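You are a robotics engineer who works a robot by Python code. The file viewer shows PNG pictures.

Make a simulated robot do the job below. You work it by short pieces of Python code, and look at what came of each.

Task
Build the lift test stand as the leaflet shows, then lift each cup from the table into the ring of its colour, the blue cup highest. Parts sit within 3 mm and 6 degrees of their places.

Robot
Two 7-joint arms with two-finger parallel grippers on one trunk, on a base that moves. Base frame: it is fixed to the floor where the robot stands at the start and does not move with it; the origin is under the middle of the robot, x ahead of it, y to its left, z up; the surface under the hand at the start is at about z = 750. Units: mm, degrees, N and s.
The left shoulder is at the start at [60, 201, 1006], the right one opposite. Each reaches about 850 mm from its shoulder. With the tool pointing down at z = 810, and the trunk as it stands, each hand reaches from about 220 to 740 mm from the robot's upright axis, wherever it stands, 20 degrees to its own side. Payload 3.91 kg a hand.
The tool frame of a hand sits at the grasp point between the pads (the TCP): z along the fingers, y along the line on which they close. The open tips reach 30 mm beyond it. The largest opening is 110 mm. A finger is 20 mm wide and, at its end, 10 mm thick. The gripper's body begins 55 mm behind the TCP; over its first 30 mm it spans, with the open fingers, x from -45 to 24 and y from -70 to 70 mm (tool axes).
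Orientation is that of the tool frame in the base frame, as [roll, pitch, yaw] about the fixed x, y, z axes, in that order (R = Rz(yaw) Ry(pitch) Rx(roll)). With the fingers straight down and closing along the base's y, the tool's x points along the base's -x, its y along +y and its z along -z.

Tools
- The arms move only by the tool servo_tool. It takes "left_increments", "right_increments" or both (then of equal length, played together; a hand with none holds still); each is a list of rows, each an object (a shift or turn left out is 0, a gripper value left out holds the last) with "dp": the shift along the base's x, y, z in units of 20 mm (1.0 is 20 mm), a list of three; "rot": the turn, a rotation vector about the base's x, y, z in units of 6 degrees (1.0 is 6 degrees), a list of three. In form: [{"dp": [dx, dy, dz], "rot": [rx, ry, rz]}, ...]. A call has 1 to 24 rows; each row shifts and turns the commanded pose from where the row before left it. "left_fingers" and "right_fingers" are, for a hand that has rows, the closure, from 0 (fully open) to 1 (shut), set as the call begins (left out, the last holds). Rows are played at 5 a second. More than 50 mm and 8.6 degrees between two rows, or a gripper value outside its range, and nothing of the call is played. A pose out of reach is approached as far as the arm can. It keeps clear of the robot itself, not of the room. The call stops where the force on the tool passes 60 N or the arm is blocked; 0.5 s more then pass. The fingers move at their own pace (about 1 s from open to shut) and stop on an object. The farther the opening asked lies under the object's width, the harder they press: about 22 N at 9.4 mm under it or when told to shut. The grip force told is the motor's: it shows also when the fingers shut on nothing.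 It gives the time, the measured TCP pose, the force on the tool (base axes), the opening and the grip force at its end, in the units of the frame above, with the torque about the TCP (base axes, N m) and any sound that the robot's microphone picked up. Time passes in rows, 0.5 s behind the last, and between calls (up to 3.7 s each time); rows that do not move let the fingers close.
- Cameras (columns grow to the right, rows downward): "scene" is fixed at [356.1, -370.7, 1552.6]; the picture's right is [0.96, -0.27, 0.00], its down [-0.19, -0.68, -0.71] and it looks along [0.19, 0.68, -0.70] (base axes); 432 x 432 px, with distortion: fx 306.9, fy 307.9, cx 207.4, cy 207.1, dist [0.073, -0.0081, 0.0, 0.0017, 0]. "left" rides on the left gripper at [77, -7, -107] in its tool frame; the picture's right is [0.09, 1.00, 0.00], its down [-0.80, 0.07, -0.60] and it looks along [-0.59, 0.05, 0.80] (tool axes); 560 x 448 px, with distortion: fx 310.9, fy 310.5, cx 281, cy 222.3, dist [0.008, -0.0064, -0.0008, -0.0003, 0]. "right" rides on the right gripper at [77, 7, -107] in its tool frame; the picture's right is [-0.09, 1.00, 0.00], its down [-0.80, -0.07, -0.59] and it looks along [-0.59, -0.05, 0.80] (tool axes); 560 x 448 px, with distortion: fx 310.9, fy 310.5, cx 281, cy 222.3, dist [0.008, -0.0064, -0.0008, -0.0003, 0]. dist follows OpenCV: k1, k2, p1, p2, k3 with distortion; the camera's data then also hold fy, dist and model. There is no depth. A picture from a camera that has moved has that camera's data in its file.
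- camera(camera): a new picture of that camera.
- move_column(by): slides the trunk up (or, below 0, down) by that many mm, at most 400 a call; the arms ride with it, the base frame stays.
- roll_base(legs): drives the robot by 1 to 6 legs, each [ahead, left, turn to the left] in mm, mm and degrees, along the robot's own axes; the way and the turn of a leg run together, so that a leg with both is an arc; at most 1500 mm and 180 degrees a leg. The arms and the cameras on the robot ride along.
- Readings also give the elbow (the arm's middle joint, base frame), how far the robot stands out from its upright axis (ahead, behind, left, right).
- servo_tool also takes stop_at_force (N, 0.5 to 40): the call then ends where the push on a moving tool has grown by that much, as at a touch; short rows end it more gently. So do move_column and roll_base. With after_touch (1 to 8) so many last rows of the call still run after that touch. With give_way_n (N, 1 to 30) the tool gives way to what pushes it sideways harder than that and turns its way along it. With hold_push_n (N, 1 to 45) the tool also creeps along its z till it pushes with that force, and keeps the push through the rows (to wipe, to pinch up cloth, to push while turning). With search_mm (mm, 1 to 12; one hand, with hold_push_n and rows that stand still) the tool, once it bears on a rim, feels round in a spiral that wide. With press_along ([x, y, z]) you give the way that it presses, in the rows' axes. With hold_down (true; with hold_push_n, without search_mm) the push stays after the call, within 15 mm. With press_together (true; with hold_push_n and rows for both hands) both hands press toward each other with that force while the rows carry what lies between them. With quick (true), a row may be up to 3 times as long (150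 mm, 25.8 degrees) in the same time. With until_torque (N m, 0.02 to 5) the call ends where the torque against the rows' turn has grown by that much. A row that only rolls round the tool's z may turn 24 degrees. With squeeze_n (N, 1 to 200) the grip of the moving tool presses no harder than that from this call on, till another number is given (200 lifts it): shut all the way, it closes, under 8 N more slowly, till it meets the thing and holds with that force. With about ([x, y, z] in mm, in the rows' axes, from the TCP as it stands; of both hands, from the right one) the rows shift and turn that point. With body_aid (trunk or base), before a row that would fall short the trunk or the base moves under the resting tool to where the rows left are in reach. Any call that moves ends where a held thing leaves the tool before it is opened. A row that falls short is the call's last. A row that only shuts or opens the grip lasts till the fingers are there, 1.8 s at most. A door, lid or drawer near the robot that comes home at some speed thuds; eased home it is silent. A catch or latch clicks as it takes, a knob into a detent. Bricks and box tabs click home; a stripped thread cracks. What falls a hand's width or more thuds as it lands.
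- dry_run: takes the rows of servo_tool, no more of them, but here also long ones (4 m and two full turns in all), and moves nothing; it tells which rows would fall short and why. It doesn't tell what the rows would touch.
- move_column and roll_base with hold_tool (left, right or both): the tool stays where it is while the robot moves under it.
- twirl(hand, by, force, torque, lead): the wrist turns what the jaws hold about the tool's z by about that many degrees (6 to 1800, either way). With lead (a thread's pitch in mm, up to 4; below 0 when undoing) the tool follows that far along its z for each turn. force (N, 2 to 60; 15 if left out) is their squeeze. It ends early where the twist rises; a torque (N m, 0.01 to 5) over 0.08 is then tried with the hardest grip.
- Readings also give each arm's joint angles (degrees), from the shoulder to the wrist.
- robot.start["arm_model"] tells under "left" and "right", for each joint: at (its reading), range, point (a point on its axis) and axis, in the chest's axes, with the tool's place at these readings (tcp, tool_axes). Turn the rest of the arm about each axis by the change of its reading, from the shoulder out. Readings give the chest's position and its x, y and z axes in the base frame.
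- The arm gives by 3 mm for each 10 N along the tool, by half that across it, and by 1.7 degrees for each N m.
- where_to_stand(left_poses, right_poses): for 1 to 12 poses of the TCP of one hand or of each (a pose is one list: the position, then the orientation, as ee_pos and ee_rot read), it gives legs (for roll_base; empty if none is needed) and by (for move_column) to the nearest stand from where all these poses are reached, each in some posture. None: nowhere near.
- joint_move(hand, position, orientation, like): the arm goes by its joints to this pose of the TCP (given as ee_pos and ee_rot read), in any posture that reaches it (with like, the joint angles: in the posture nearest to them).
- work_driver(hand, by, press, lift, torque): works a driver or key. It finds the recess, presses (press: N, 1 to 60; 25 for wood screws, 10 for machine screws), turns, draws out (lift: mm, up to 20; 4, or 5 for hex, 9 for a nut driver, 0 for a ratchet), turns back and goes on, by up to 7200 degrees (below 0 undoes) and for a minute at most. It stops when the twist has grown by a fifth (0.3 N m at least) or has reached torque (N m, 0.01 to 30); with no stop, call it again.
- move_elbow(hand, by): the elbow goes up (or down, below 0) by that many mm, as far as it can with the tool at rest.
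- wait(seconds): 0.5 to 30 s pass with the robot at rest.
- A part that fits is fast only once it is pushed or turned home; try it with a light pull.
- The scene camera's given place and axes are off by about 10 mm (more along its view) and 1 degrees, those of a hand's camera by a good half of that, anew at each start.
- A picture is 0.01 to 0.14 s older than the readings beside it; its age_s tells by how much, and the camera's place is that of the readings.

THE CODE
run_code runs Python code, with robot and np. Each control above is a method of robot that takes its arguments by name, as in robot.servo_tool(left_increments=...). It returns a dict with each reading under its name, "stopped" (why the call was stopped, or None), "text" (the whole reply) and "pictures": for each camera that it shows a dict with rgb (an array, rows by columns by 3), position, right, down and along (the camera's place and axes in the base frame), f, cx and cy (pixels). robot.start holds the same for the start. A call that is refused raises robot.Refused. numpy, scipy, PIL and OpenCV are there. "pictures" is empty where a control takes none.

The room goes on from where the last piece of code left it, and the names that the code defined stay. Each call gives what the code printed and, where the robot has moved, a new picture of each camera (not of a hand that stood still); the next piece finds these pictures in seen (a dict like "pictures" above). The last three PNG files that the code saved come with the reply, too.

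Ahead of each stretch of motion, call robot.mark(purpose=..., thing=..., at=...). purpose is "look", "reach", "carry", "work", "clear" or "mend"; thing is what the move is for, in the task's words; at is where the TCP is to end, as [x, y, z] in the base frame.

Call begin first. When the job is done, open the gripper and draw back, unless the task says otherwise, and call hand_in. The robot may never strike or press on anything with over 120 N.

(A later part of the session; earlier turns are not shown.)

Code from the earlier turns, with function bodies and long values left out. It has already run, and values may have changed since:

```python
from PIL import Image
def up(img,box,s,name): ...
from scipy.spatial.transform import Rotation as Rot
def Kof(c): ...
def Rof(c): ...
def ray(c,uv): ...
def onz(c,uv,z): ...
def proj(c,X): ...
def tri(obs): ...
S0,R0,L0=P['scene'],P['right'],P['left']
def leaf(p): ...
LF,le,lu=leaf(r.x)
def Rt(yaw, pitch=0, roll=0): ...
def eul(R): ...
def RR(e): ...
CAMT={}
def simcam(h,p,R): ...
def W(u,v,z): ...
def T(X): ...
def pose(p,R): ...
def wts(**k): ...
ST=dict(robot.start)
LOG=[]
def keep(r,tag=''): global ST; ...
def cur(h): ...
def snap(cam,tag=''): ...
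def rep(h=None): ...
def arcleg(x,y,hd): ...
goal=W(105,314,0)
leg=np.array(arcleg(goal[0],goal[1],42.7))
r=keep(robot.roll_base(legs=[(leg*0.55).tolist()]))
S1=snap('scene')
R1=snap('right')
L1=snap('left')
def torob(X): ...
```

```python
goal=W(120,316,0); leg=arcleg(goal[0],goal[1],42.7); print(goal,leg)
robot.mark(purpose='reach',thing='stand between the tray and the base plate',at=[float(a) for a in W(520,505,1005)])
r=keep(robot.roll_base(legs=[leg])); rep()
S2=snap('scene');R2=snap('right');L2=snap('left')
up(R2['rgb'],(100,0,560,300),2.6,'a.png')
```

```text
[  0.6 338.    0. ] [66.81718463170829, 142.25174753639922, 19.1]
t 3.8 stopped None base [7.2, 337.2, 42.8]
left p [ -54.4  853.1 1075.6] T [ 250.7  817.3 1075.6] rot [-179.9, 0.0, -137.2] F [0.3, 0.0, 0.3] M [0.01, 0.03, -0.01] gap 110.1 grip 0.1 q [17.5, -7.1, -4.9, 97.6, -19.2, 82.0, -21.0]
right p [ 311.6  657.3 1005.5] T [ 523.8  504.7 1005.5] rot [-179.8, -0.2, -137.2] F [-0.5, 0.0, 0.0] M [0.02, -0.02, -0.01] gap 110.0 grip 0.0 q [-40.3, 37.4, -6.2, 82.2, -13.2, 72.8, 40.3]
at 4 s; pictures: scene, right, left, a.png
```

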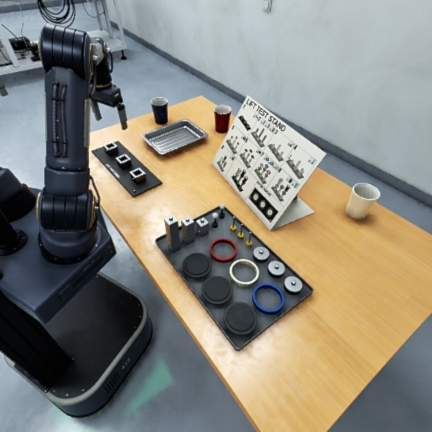

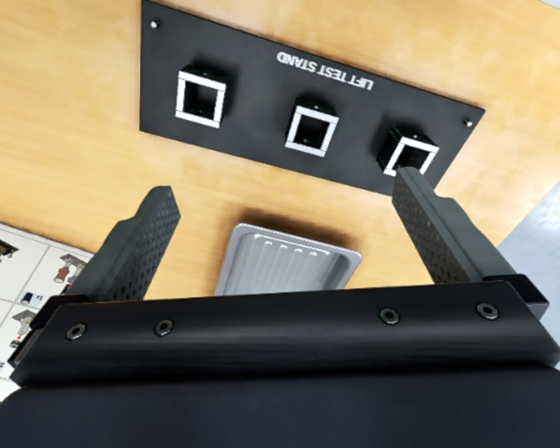

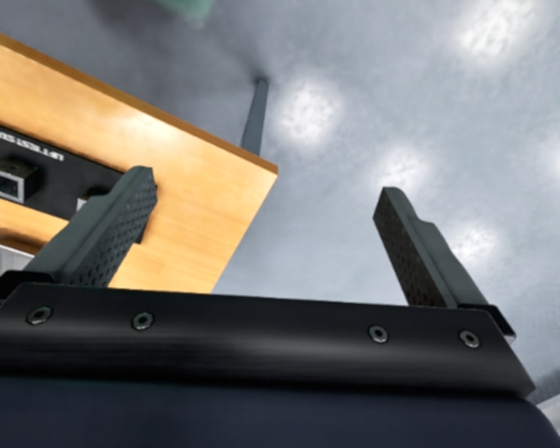

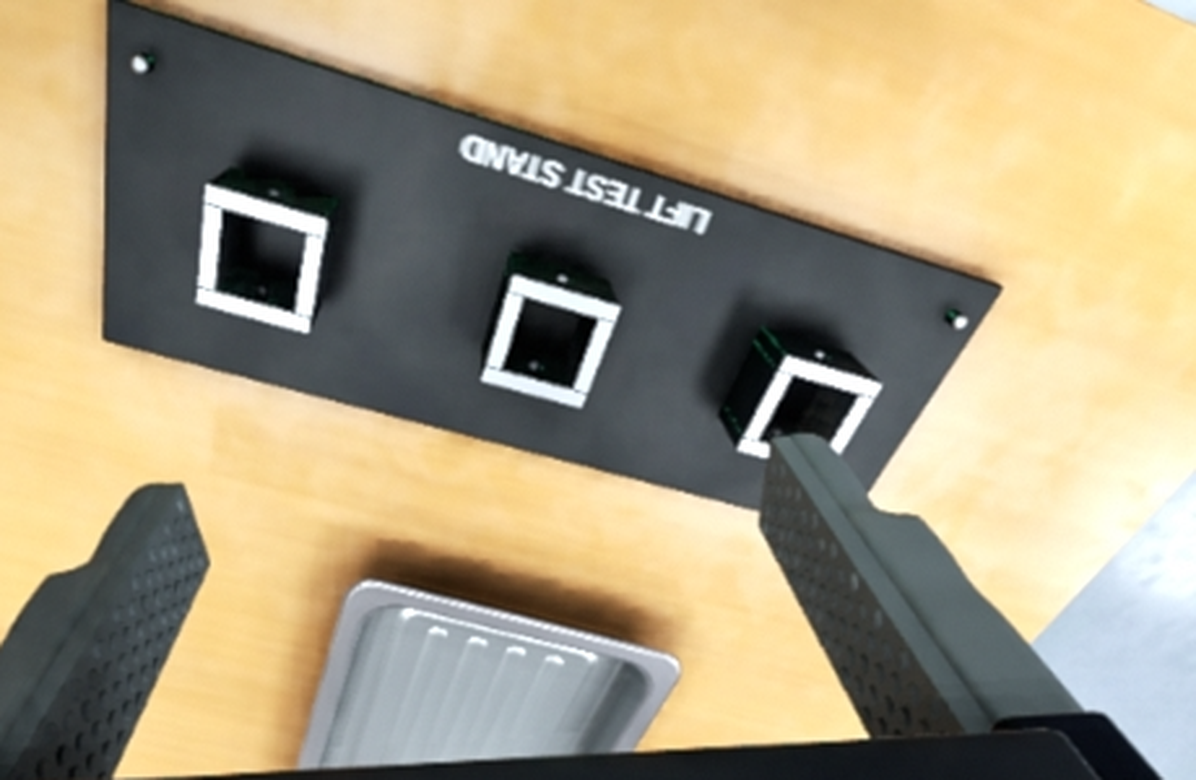

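```python
def dense(p0,R0_,wps,blend=40):
    pts=[(np.array(p0,float),R0_)]+[(np.array(p,float),R) for p,R in wps]
    def lerp(a,b,t):
        rv=Rot.from_matrix(b[1]@a[1].T).as_rotvec()
        return (a[0]+(b[0]-a[0])*t, Rot.from_rotvec(rv*t).as_matrix()@a[1])
    n=len(pts); bl=blend if hasattr(blend,'__len__') else [blend]*n
    out=[pts[0]]
    for i in range(1,n):
        a=out[-1]
        if i<n-1 and bl[i-1]>0:
            L1_=max(np.linalg.norm(pts[i][0]-pts[i-1][0]),1e-6);L2_=max(np.linalg.norm(pts[i+1][0]-pts[i][0]),1e-6)
            s=lerp(pts[i],pts[i-1],min(bl[i-1]/L1_,0.5));e=lerp(pts[i],pts[i+1],min(bl[i-1]/L2_,0.5))
            out+=[lerp(a,s,t) for t in np.linspace(0,1,31)[1:]]
            out+=[lerp(lerp(s,pts[i],t),lerp(pts[i],e,t),t) for t in np.linspace(0,1,21)[1:]]
        else: out+=[lerp(a,pts[i],t) for t in np.linspace(0,1,31)[1:]]
    return out,lerp
def plan(p0,R0_,wps,v=44,w=7.8,blend=40,n=None,ease=2.0):
    D,lerp=dense(p0,R0_,wps,blend)
    ds=[max(np.linalg.norm(b[0]-a[0])/v,np.degrees(Rot.from_matrix(b[1]@a[1].T).magnitude())/w,1e-9) for a,b in zip(D,D[1:])]
    s=np.r_[0,np.cumsum(ds)]
    def prof(N): 
        k=np.arange(N)+.5; return np.minimum(1,np.minimum(k,N-k)/ease)
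    if n is None:
        n=1
        while prof(n).sum()<s[-1]: n+=1
    sp=prof(n); ss=np.cumsum(sp)/sp.sum()*s[-1]
    out=[]
    for x in ss:
        j=min(max(np.searchsorted(s,x),1),len(s)-1); out.append(lerp(D[j-1],D[j],min(1,(x-s[j-1])/(s[j]-s[j-1]))))
    return out
def torows(p0,R0_,poses):
    rows=[];p,R=p0,R0_
    for q,Q in poses:
        rows.append({'dp':((q-p)/20).tolist(),'rot':(np.degrees(Rot.from_matrix(Q@R.T).as_rotvec())/6).tolist()}); p,R=q,Q
    return rows
CMD={h:cur(h) for h in('left','right')}
def mk(h,wps,**k):
    p,R=cur(h); return torows(p,R,plan(p,R,wps,**k))
def dry(h,wps,**k):
    rows=mk(h,wps,**k); print(len(rows),'rows')
    if len(rows)>24: k['n']=24; rows=mk(h,wps,**k)
    r=robot.dry_run(**{h+'_increments':rows}); print(r['text'][:700])
def gapv(g): return float(np.clip(1-g/110,0,1))
def go(h,wps,gap=None,opts={},tail=0,quiet=False,**k):
    rows=mk(h,wps,**k)+[{'dp':[0,0,0]}]*tail
    for i in range(0,len(rows),24):
        a={h+'_increments':rows[i:i+24]}; a.update(opts)
        if gap is not None: a[h+'_fingers']=gapv(gap)
        r=keep(robot.servo_tool(**a))
        if r['stopped']: print('STOP',r['stopped']); break
    p,R=cur(h); 
    if not quiet:
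        print(len(rows),'rows; err',p-wps[-1][0],np.degrees(Rot.from_matrix(R@wps[-1][1].T).as_rotvec()).round(2).tolist()); rep(h)
    extra=[l for l in r['text'].split('\n') if not any(l.startswith(x) for x in('time_s','left_','right_','trunk','robot x','stands','chest'))]
    if extra: print(extra)
    return r
def mark(purpose,thing,at): robot.mark(purpose=purpose,thing=thing,at=[float(round(a,1)) for a in at])
print(onz(R2,[(0,224),(93,251)],752), onz(R1,[(160,266),(365,287)],752))
LF2=LF+np.array([8,-40,0])
nrm=-np.cross(lu,le); nrm*=np.sign(nrm[2]); cen=LF2.mean(0); print(cen,nrm)
for pitch,d,h_ in [(28,290,60),(32,280,40),(36,270,20),(30,240,0)]:
    R=Rt(11+5,pitch); cpos=cen+nrm*d+lu*h_; p=cpos-R@CAMT['right'][0]
    c=simcam('right',p,R); print(pitch,p,T(p),proj(c,LF2).round(0).tolist(),proj(c,LF2[:2]-lu*35).round(0).tolist())
```

```text
[[713.8 454.4 752. ]
 [683.8 577.9 752. ]] [[743.5 286.  752. ]
 [682.2 620.6 752. ]]
[795.  430.5 885.9] [-0.9 -0.2  0.5]
28 [ 689.7  415.9 1021.6] [ 792.2  145.2 1021.6] [[500.0, 291.0], [40.0, 310.0], [11.0, -37.0], [505.0, -42.0]] [[501.0, 256.0], [37.0, 273.0]]
32 [ 692.4  416.7 1007.6] [ 795.   145.1 1007.6] [[501.0, 291.0], [37.0, 313.0], [-16.0, -57.0], [523.0, -64.0]] [[504.0, 256.0], [31.0, 276.0]]
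36 [694.4 417.4 993.9] [797.1 145.  993.9] [[502.0, 291.0], [35.0, 316.0], [-46.0, -76.0], [544.0, -85.0]] [[506.0, 256.0], [28.0, 280.0]]
30 [705.6 419.1 949. ] [808.2 142.7 949. ] [[538.0, 366.0], [4.0, 393.0], [-49.0, -19.0], [558.0, -27.0]] [[540.0, 326.0], [-2.0, 352.0]]
at 4 s; pictures: none, as the robot has not moved
```

```python
R=Rt(16,27); cpos=cen+nrm*305+lu*50; p=cpos-R@CAMT['right'][0]
c=simcam('right',p,R); print(p,T(p),proj(c,LF2).round(0).tolist())
dry('right',[(p,R)])
mark('look','leaflet',p)
go('right',[(p,R)])
R3=snap('right')
im=R3['rgb'][:320][::-1,::-1]
Image.fromarray(im).resize((1400,800),Image.LANCZOS).save('a.png')
```

```text
[ 671.1  412.1 1018.2] [ 773.5  148.3 1018.2] [[491.0, 303.0], [51.0, 320.0], [29.0, -5.0], [491.0, -11.0]]
12 rows
every row is in reach
12 rows; err [ 0.4 -0.8 -0.2] [0.11, -0.07, 0.15]
t 7.2 stopped None base [7.3, 337.1, 42.8]
right p [ 671.5  411.3 1018. ] T [ 773.5  147.4 1018. ] rot [179.9, 27.1, -163.9] F [-0.2, -0.5, 0.5] M [-0.02, 0.02, 0.02] gap 110.0 grip 0.1 q [-7.1, 19.5, -24.3, 87.3, -21.6, 43.8, 20.1]
["right joints allow a turn about the tool's z of: [210.0, -200.0]"]
at 7 s; pictures: scene, right, a.png
```

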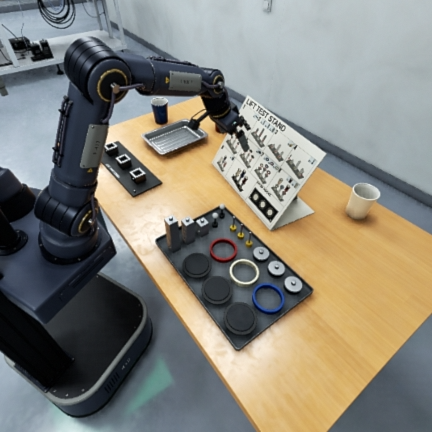

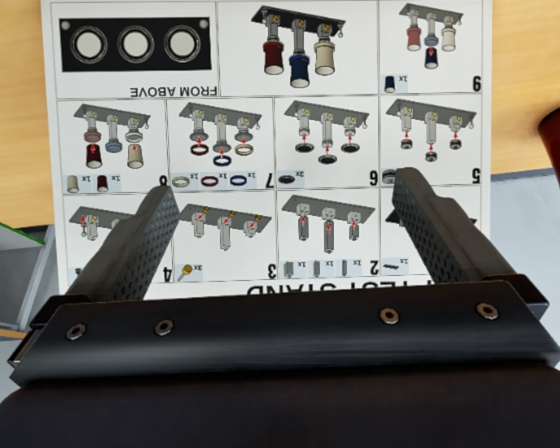

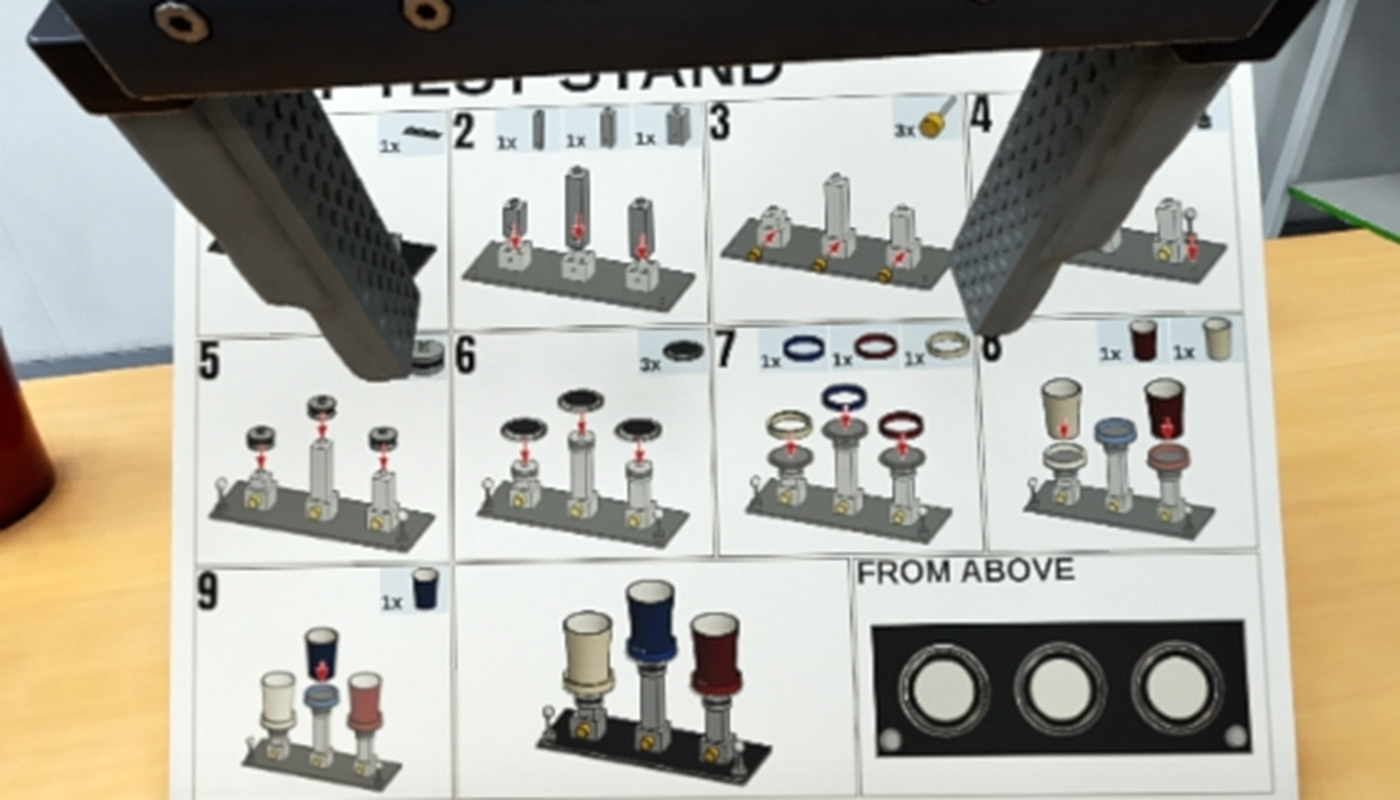

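```python
def avg(cam,n=4):
    cs=[snap(cam) for i in range(n)]
    for _ in range(n-1): LOG.pop(-1)
    c=cs[0]; c['rgb']=np.mean([x['rgb'].astype(float) for x in cs],0).round().astype(np.uint8); return c
R3b=avg('right',4)
im=R3b['rgb'][::-1,::-1].copy()
up(im,(170,160,400,265),6,'a.png')
up(im,(70,255,400,355),4.5,'b.png')
up(im,(180,345,520,448),4.5,'c.png')
```

```text
at 7 s; pictures: a.png, b.png, c.png
```

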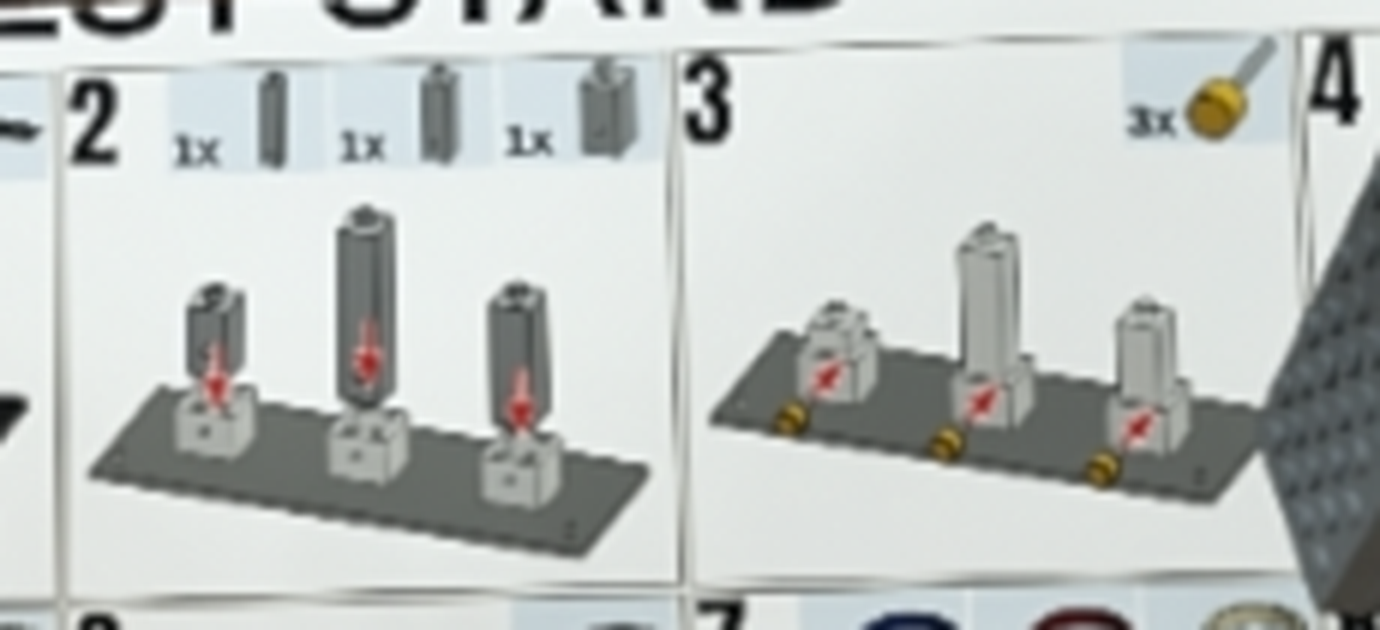

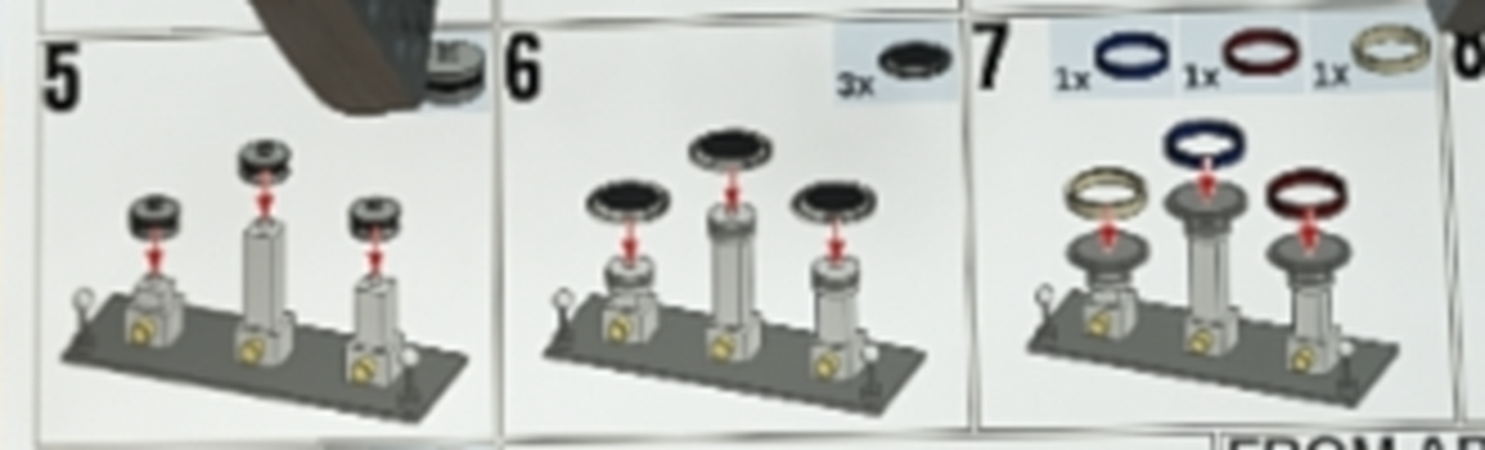

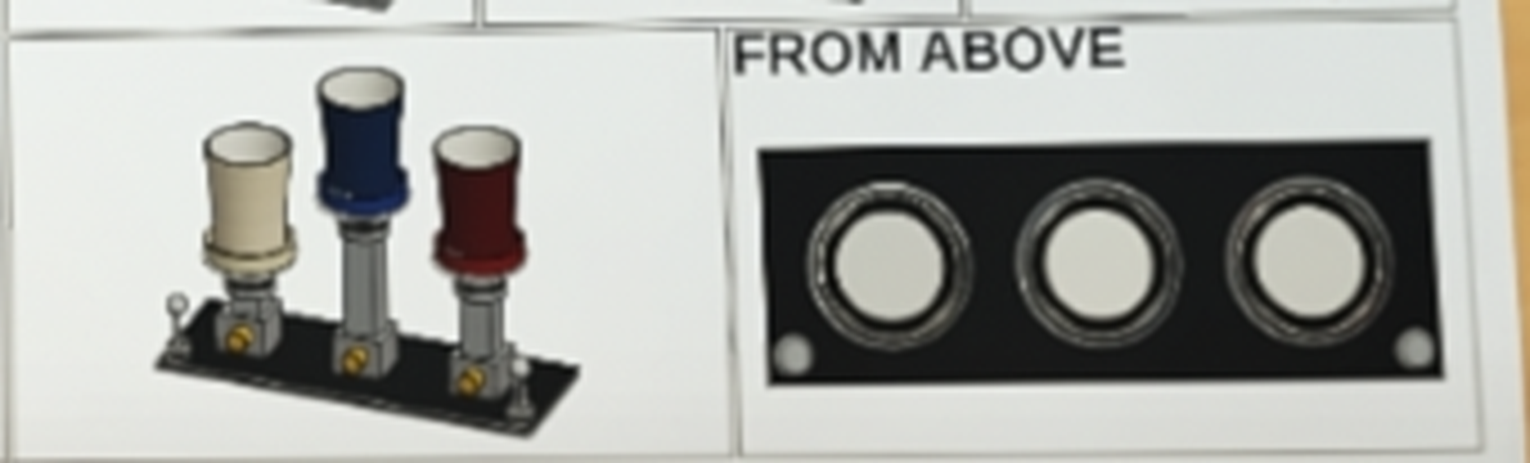

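```python
np.set_printoptions(precision=2)
for c in (R0,R1,R2,R3,R3b,L0,L1,L2):
    print(c['cam'],c['R'].T@(c['position']-c['p']), np.degrees(Rot.from_matrix((c['R'].T@Rof(c))@CAMT[c['cam']][1].T).as_rotvec()), c['position'])
from PIL import ImageDraw
def zoom(c,box,s,name=None,pts=None,gamma=1,grid=10,lines=None):
    x0,y0,x1,y1=[int(a) for a in box]; img=c['rgb'] if isinstance(c,dict) else c
    pad=np.zeros((y1-y0,x1-x0,3),np.uint8); H,Wd=img.shape[:2]
    a0,b0,a1,b1=max(x0,0),max(y0,0),min(x1,Wd),min(y1,H); pad[b0-y0:b1-y0,a0-x0:a1-x0]=img[b0:b1,a0:a1]
    if gamma!=1: pad=(255*(pad/255.)**gamma).astype(np.uint8)
    im=Image.fromarray(pad).resize((int((x1-x0)*s),int((y1-y0)*s)),Image.BICUBIC); d=ImageDraw.Draw(im)
    f=lambda x,y:((x-x0+.5)*s,(y-y0+.5)*s)
    if grid:
        for x in range(-(-x0//grid)*grid,x1,grid): X=f(x,0)[0]; d.line([(X,0),(X,6)],fill=(255,0,255)); d.text((X+2,6),str(x),fill=(255,0,255))
        for y in range(-(-y0//grid)*grid,y1,grid): Y=f(0,y)[1]; d.line([(0,Y),(6,Y)],fill=(255,0,255)); d.text((8,Y-4),str(y),fill=(255,0,255))
    if pts is not None:
        for x,y in pts: X,Y=f(x,y); d.line([(X-4,Y),(X+4,Y)],fill=(255,0,0)); d.line([(X,Y-4),(X,Y+4)],fill=(255,0,0))
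    if lines is not None:
        for L in lines: d.line([f(*q) for q in L],fill=(0,255,0))
    if name: im.save(name)
    return im
def mosaic(ims,name,cols=2):
    w=max(i.width for i in ims);h=max(i.height for i in ims);rows=-(-len(ims)//cols)
    M=Image.new('RGB',(w*cols,h*rows))
    for k,i in enumerate(ims): M.paste(i,((k%cols)*w,(k//cols)*h))
    M.save(name)
mosaic([zoom(R2,(165,55,235,135),8),zoom(R2,(275,85,345,165),8),zoom(R2,(372,115,442,195),8),zoom(R1,(465,70,540,145),8)],'a.png')
zoom(R1,(20,15,190,195),7,'b.png')
zoom(R0,(460,20,560,240),6,'c.png')
```

```text
right [  76.31    4.38 -106.81] [0. 0. 0.] [ 368.3   31.1 1112.4]
right [  79.43    6.53 -106.8 ] [-0.01  0.12 -0.  ] [ 346.7  359.2 1111.9]
right [  76.38    7.32 -106.66] [ 0.03 -0.06  0.1 ] [ 250.6  611.3 1112.4]
right [  77.04    8.88 -107.14] [0.08 0.23 0.13] [ 556.3  387.1 1078.3]
right [  77.04    8.88 -107.14] [0.08 0.23 0.13] [ 556.3  387.1 1078.3]
left [  76.69   -6.69 -106.75] [ 0. -0. -0.] [ 232.7  408.5 1181.8]
left [  77.07   -7.98 -106.89] [0.15 0.07 0.07] [  73.5  650.3 1182.6]
left [  75.68   -8.61 -106.69] [ 0.11  0.08 -0.04] [-104.2  795.5 1182.3]
at 7 s; pictures: a.png, b.png, c.png
```

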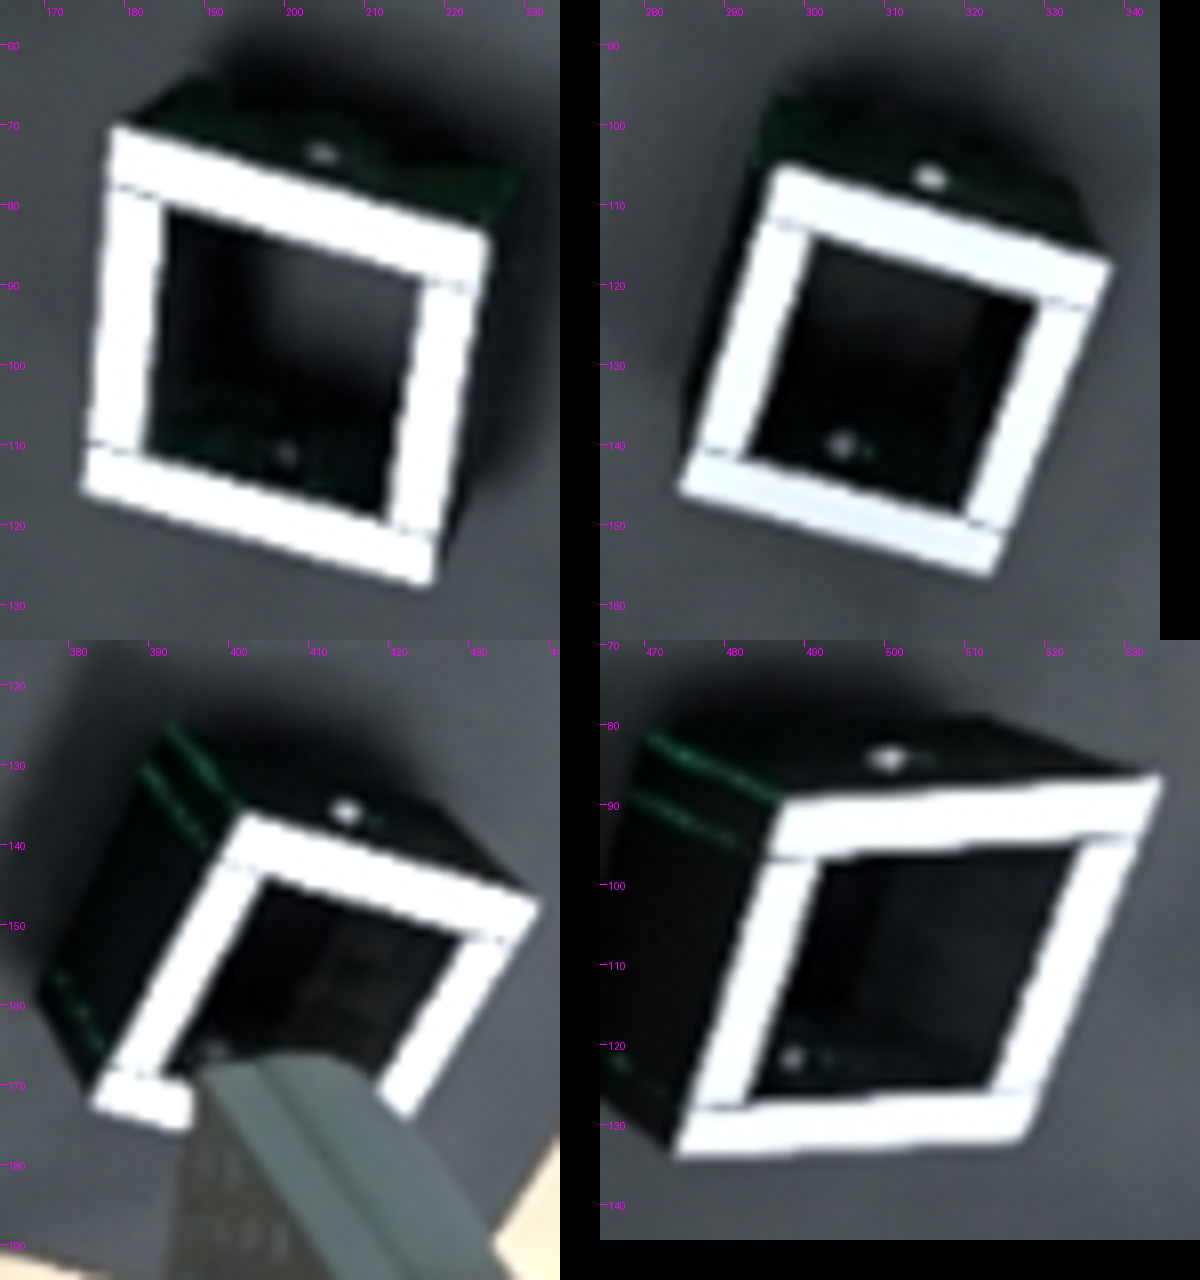

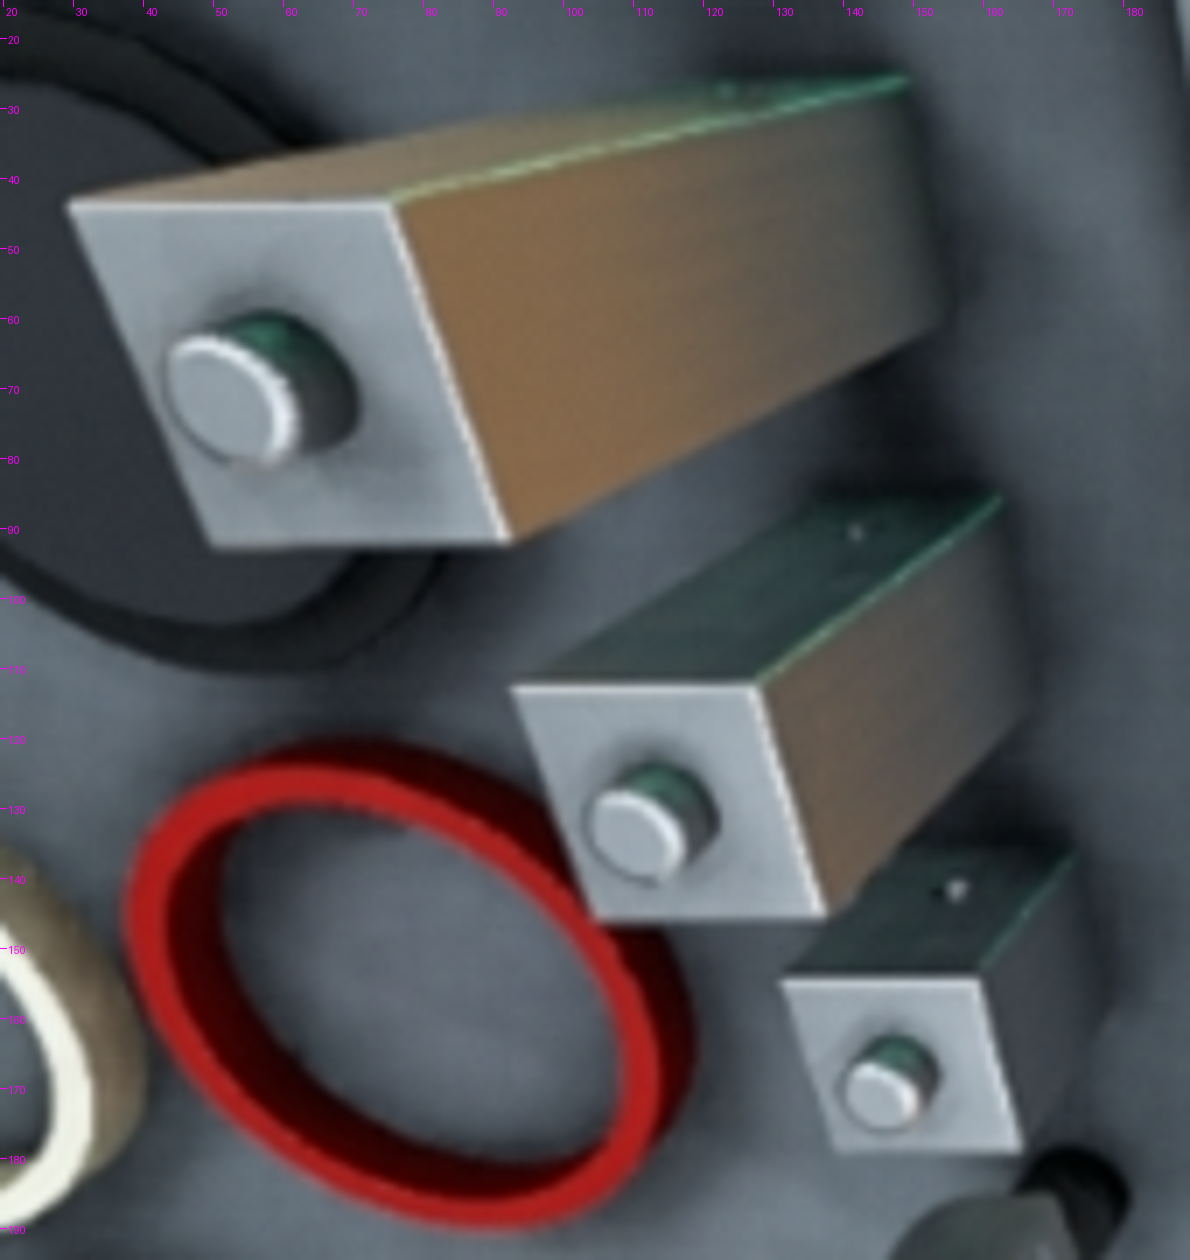

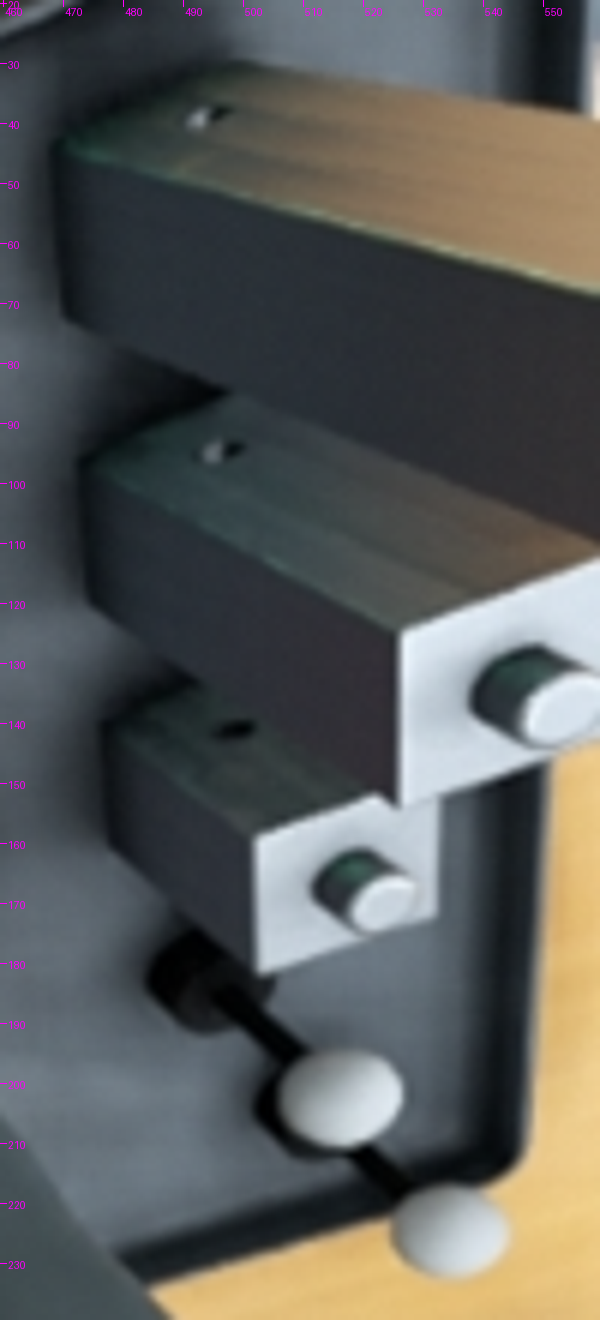

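```python
def toolpts(c,X): return c['p']+np.array(X,float)@c['R'].T
tips=[(10,-55,30),(-10,-55,30),(10,55,30),(-10,55,30)]
for h in('right','left'):
    t=np.array([77,7 if h=='right' else -7,-107.]); CAMT[h]=(t,CAMT[h][1])
    print(h,proj(simcam(h,[0,0,0],np.eye(3)),tips))
mosaic([zoom(R2,(135,175,195,235),8,gamma=.7),zoom(R2,(380,155,440,215),8,gamma=.7),zoom(R1,(380,155,440,215),8,gamma=.7),zoom(L2,(115,155,175,215),8,gamma=.7),zoom(L2,(360,175,420,235),8,gamma=.7),zoom(L0,(115,155,175,215),8,gamma=.7)],'a.png',3)
mosaic([zoom(R2,(130,-5,190,55),8),zoom(R2,(440,90,500,150),8),zoom(R1,(415,25,475,85),8),zoom(R2,(120,100,180,160),8),zoom(R1,(390,120,450,180),8),zoom(L0,(330,85,390,145),8)],'b.png',3)
mosaic([zoom(L0,(380,105,440,165),8),zoom(L0,(478,80,538,140),8),zoom(L1,(195,170,255,230),8),zoom(L1,(272,178,332,238),8),zoom(L1,(85,122,145,182),8),zoom(L1,(310,145,370,205),8)],'c.png',3)
```

```text
right [[166.54 174.17]
 [178.11 207.85]
 [393.72 156.01]
 [388.66 192.21]]
left [[167.15 156.82]
 [172.21 193.05]
 [394.24 175.12]
 [382.76 208.73]]
at 7 s; pictures: a.png, b.png, c.png
```

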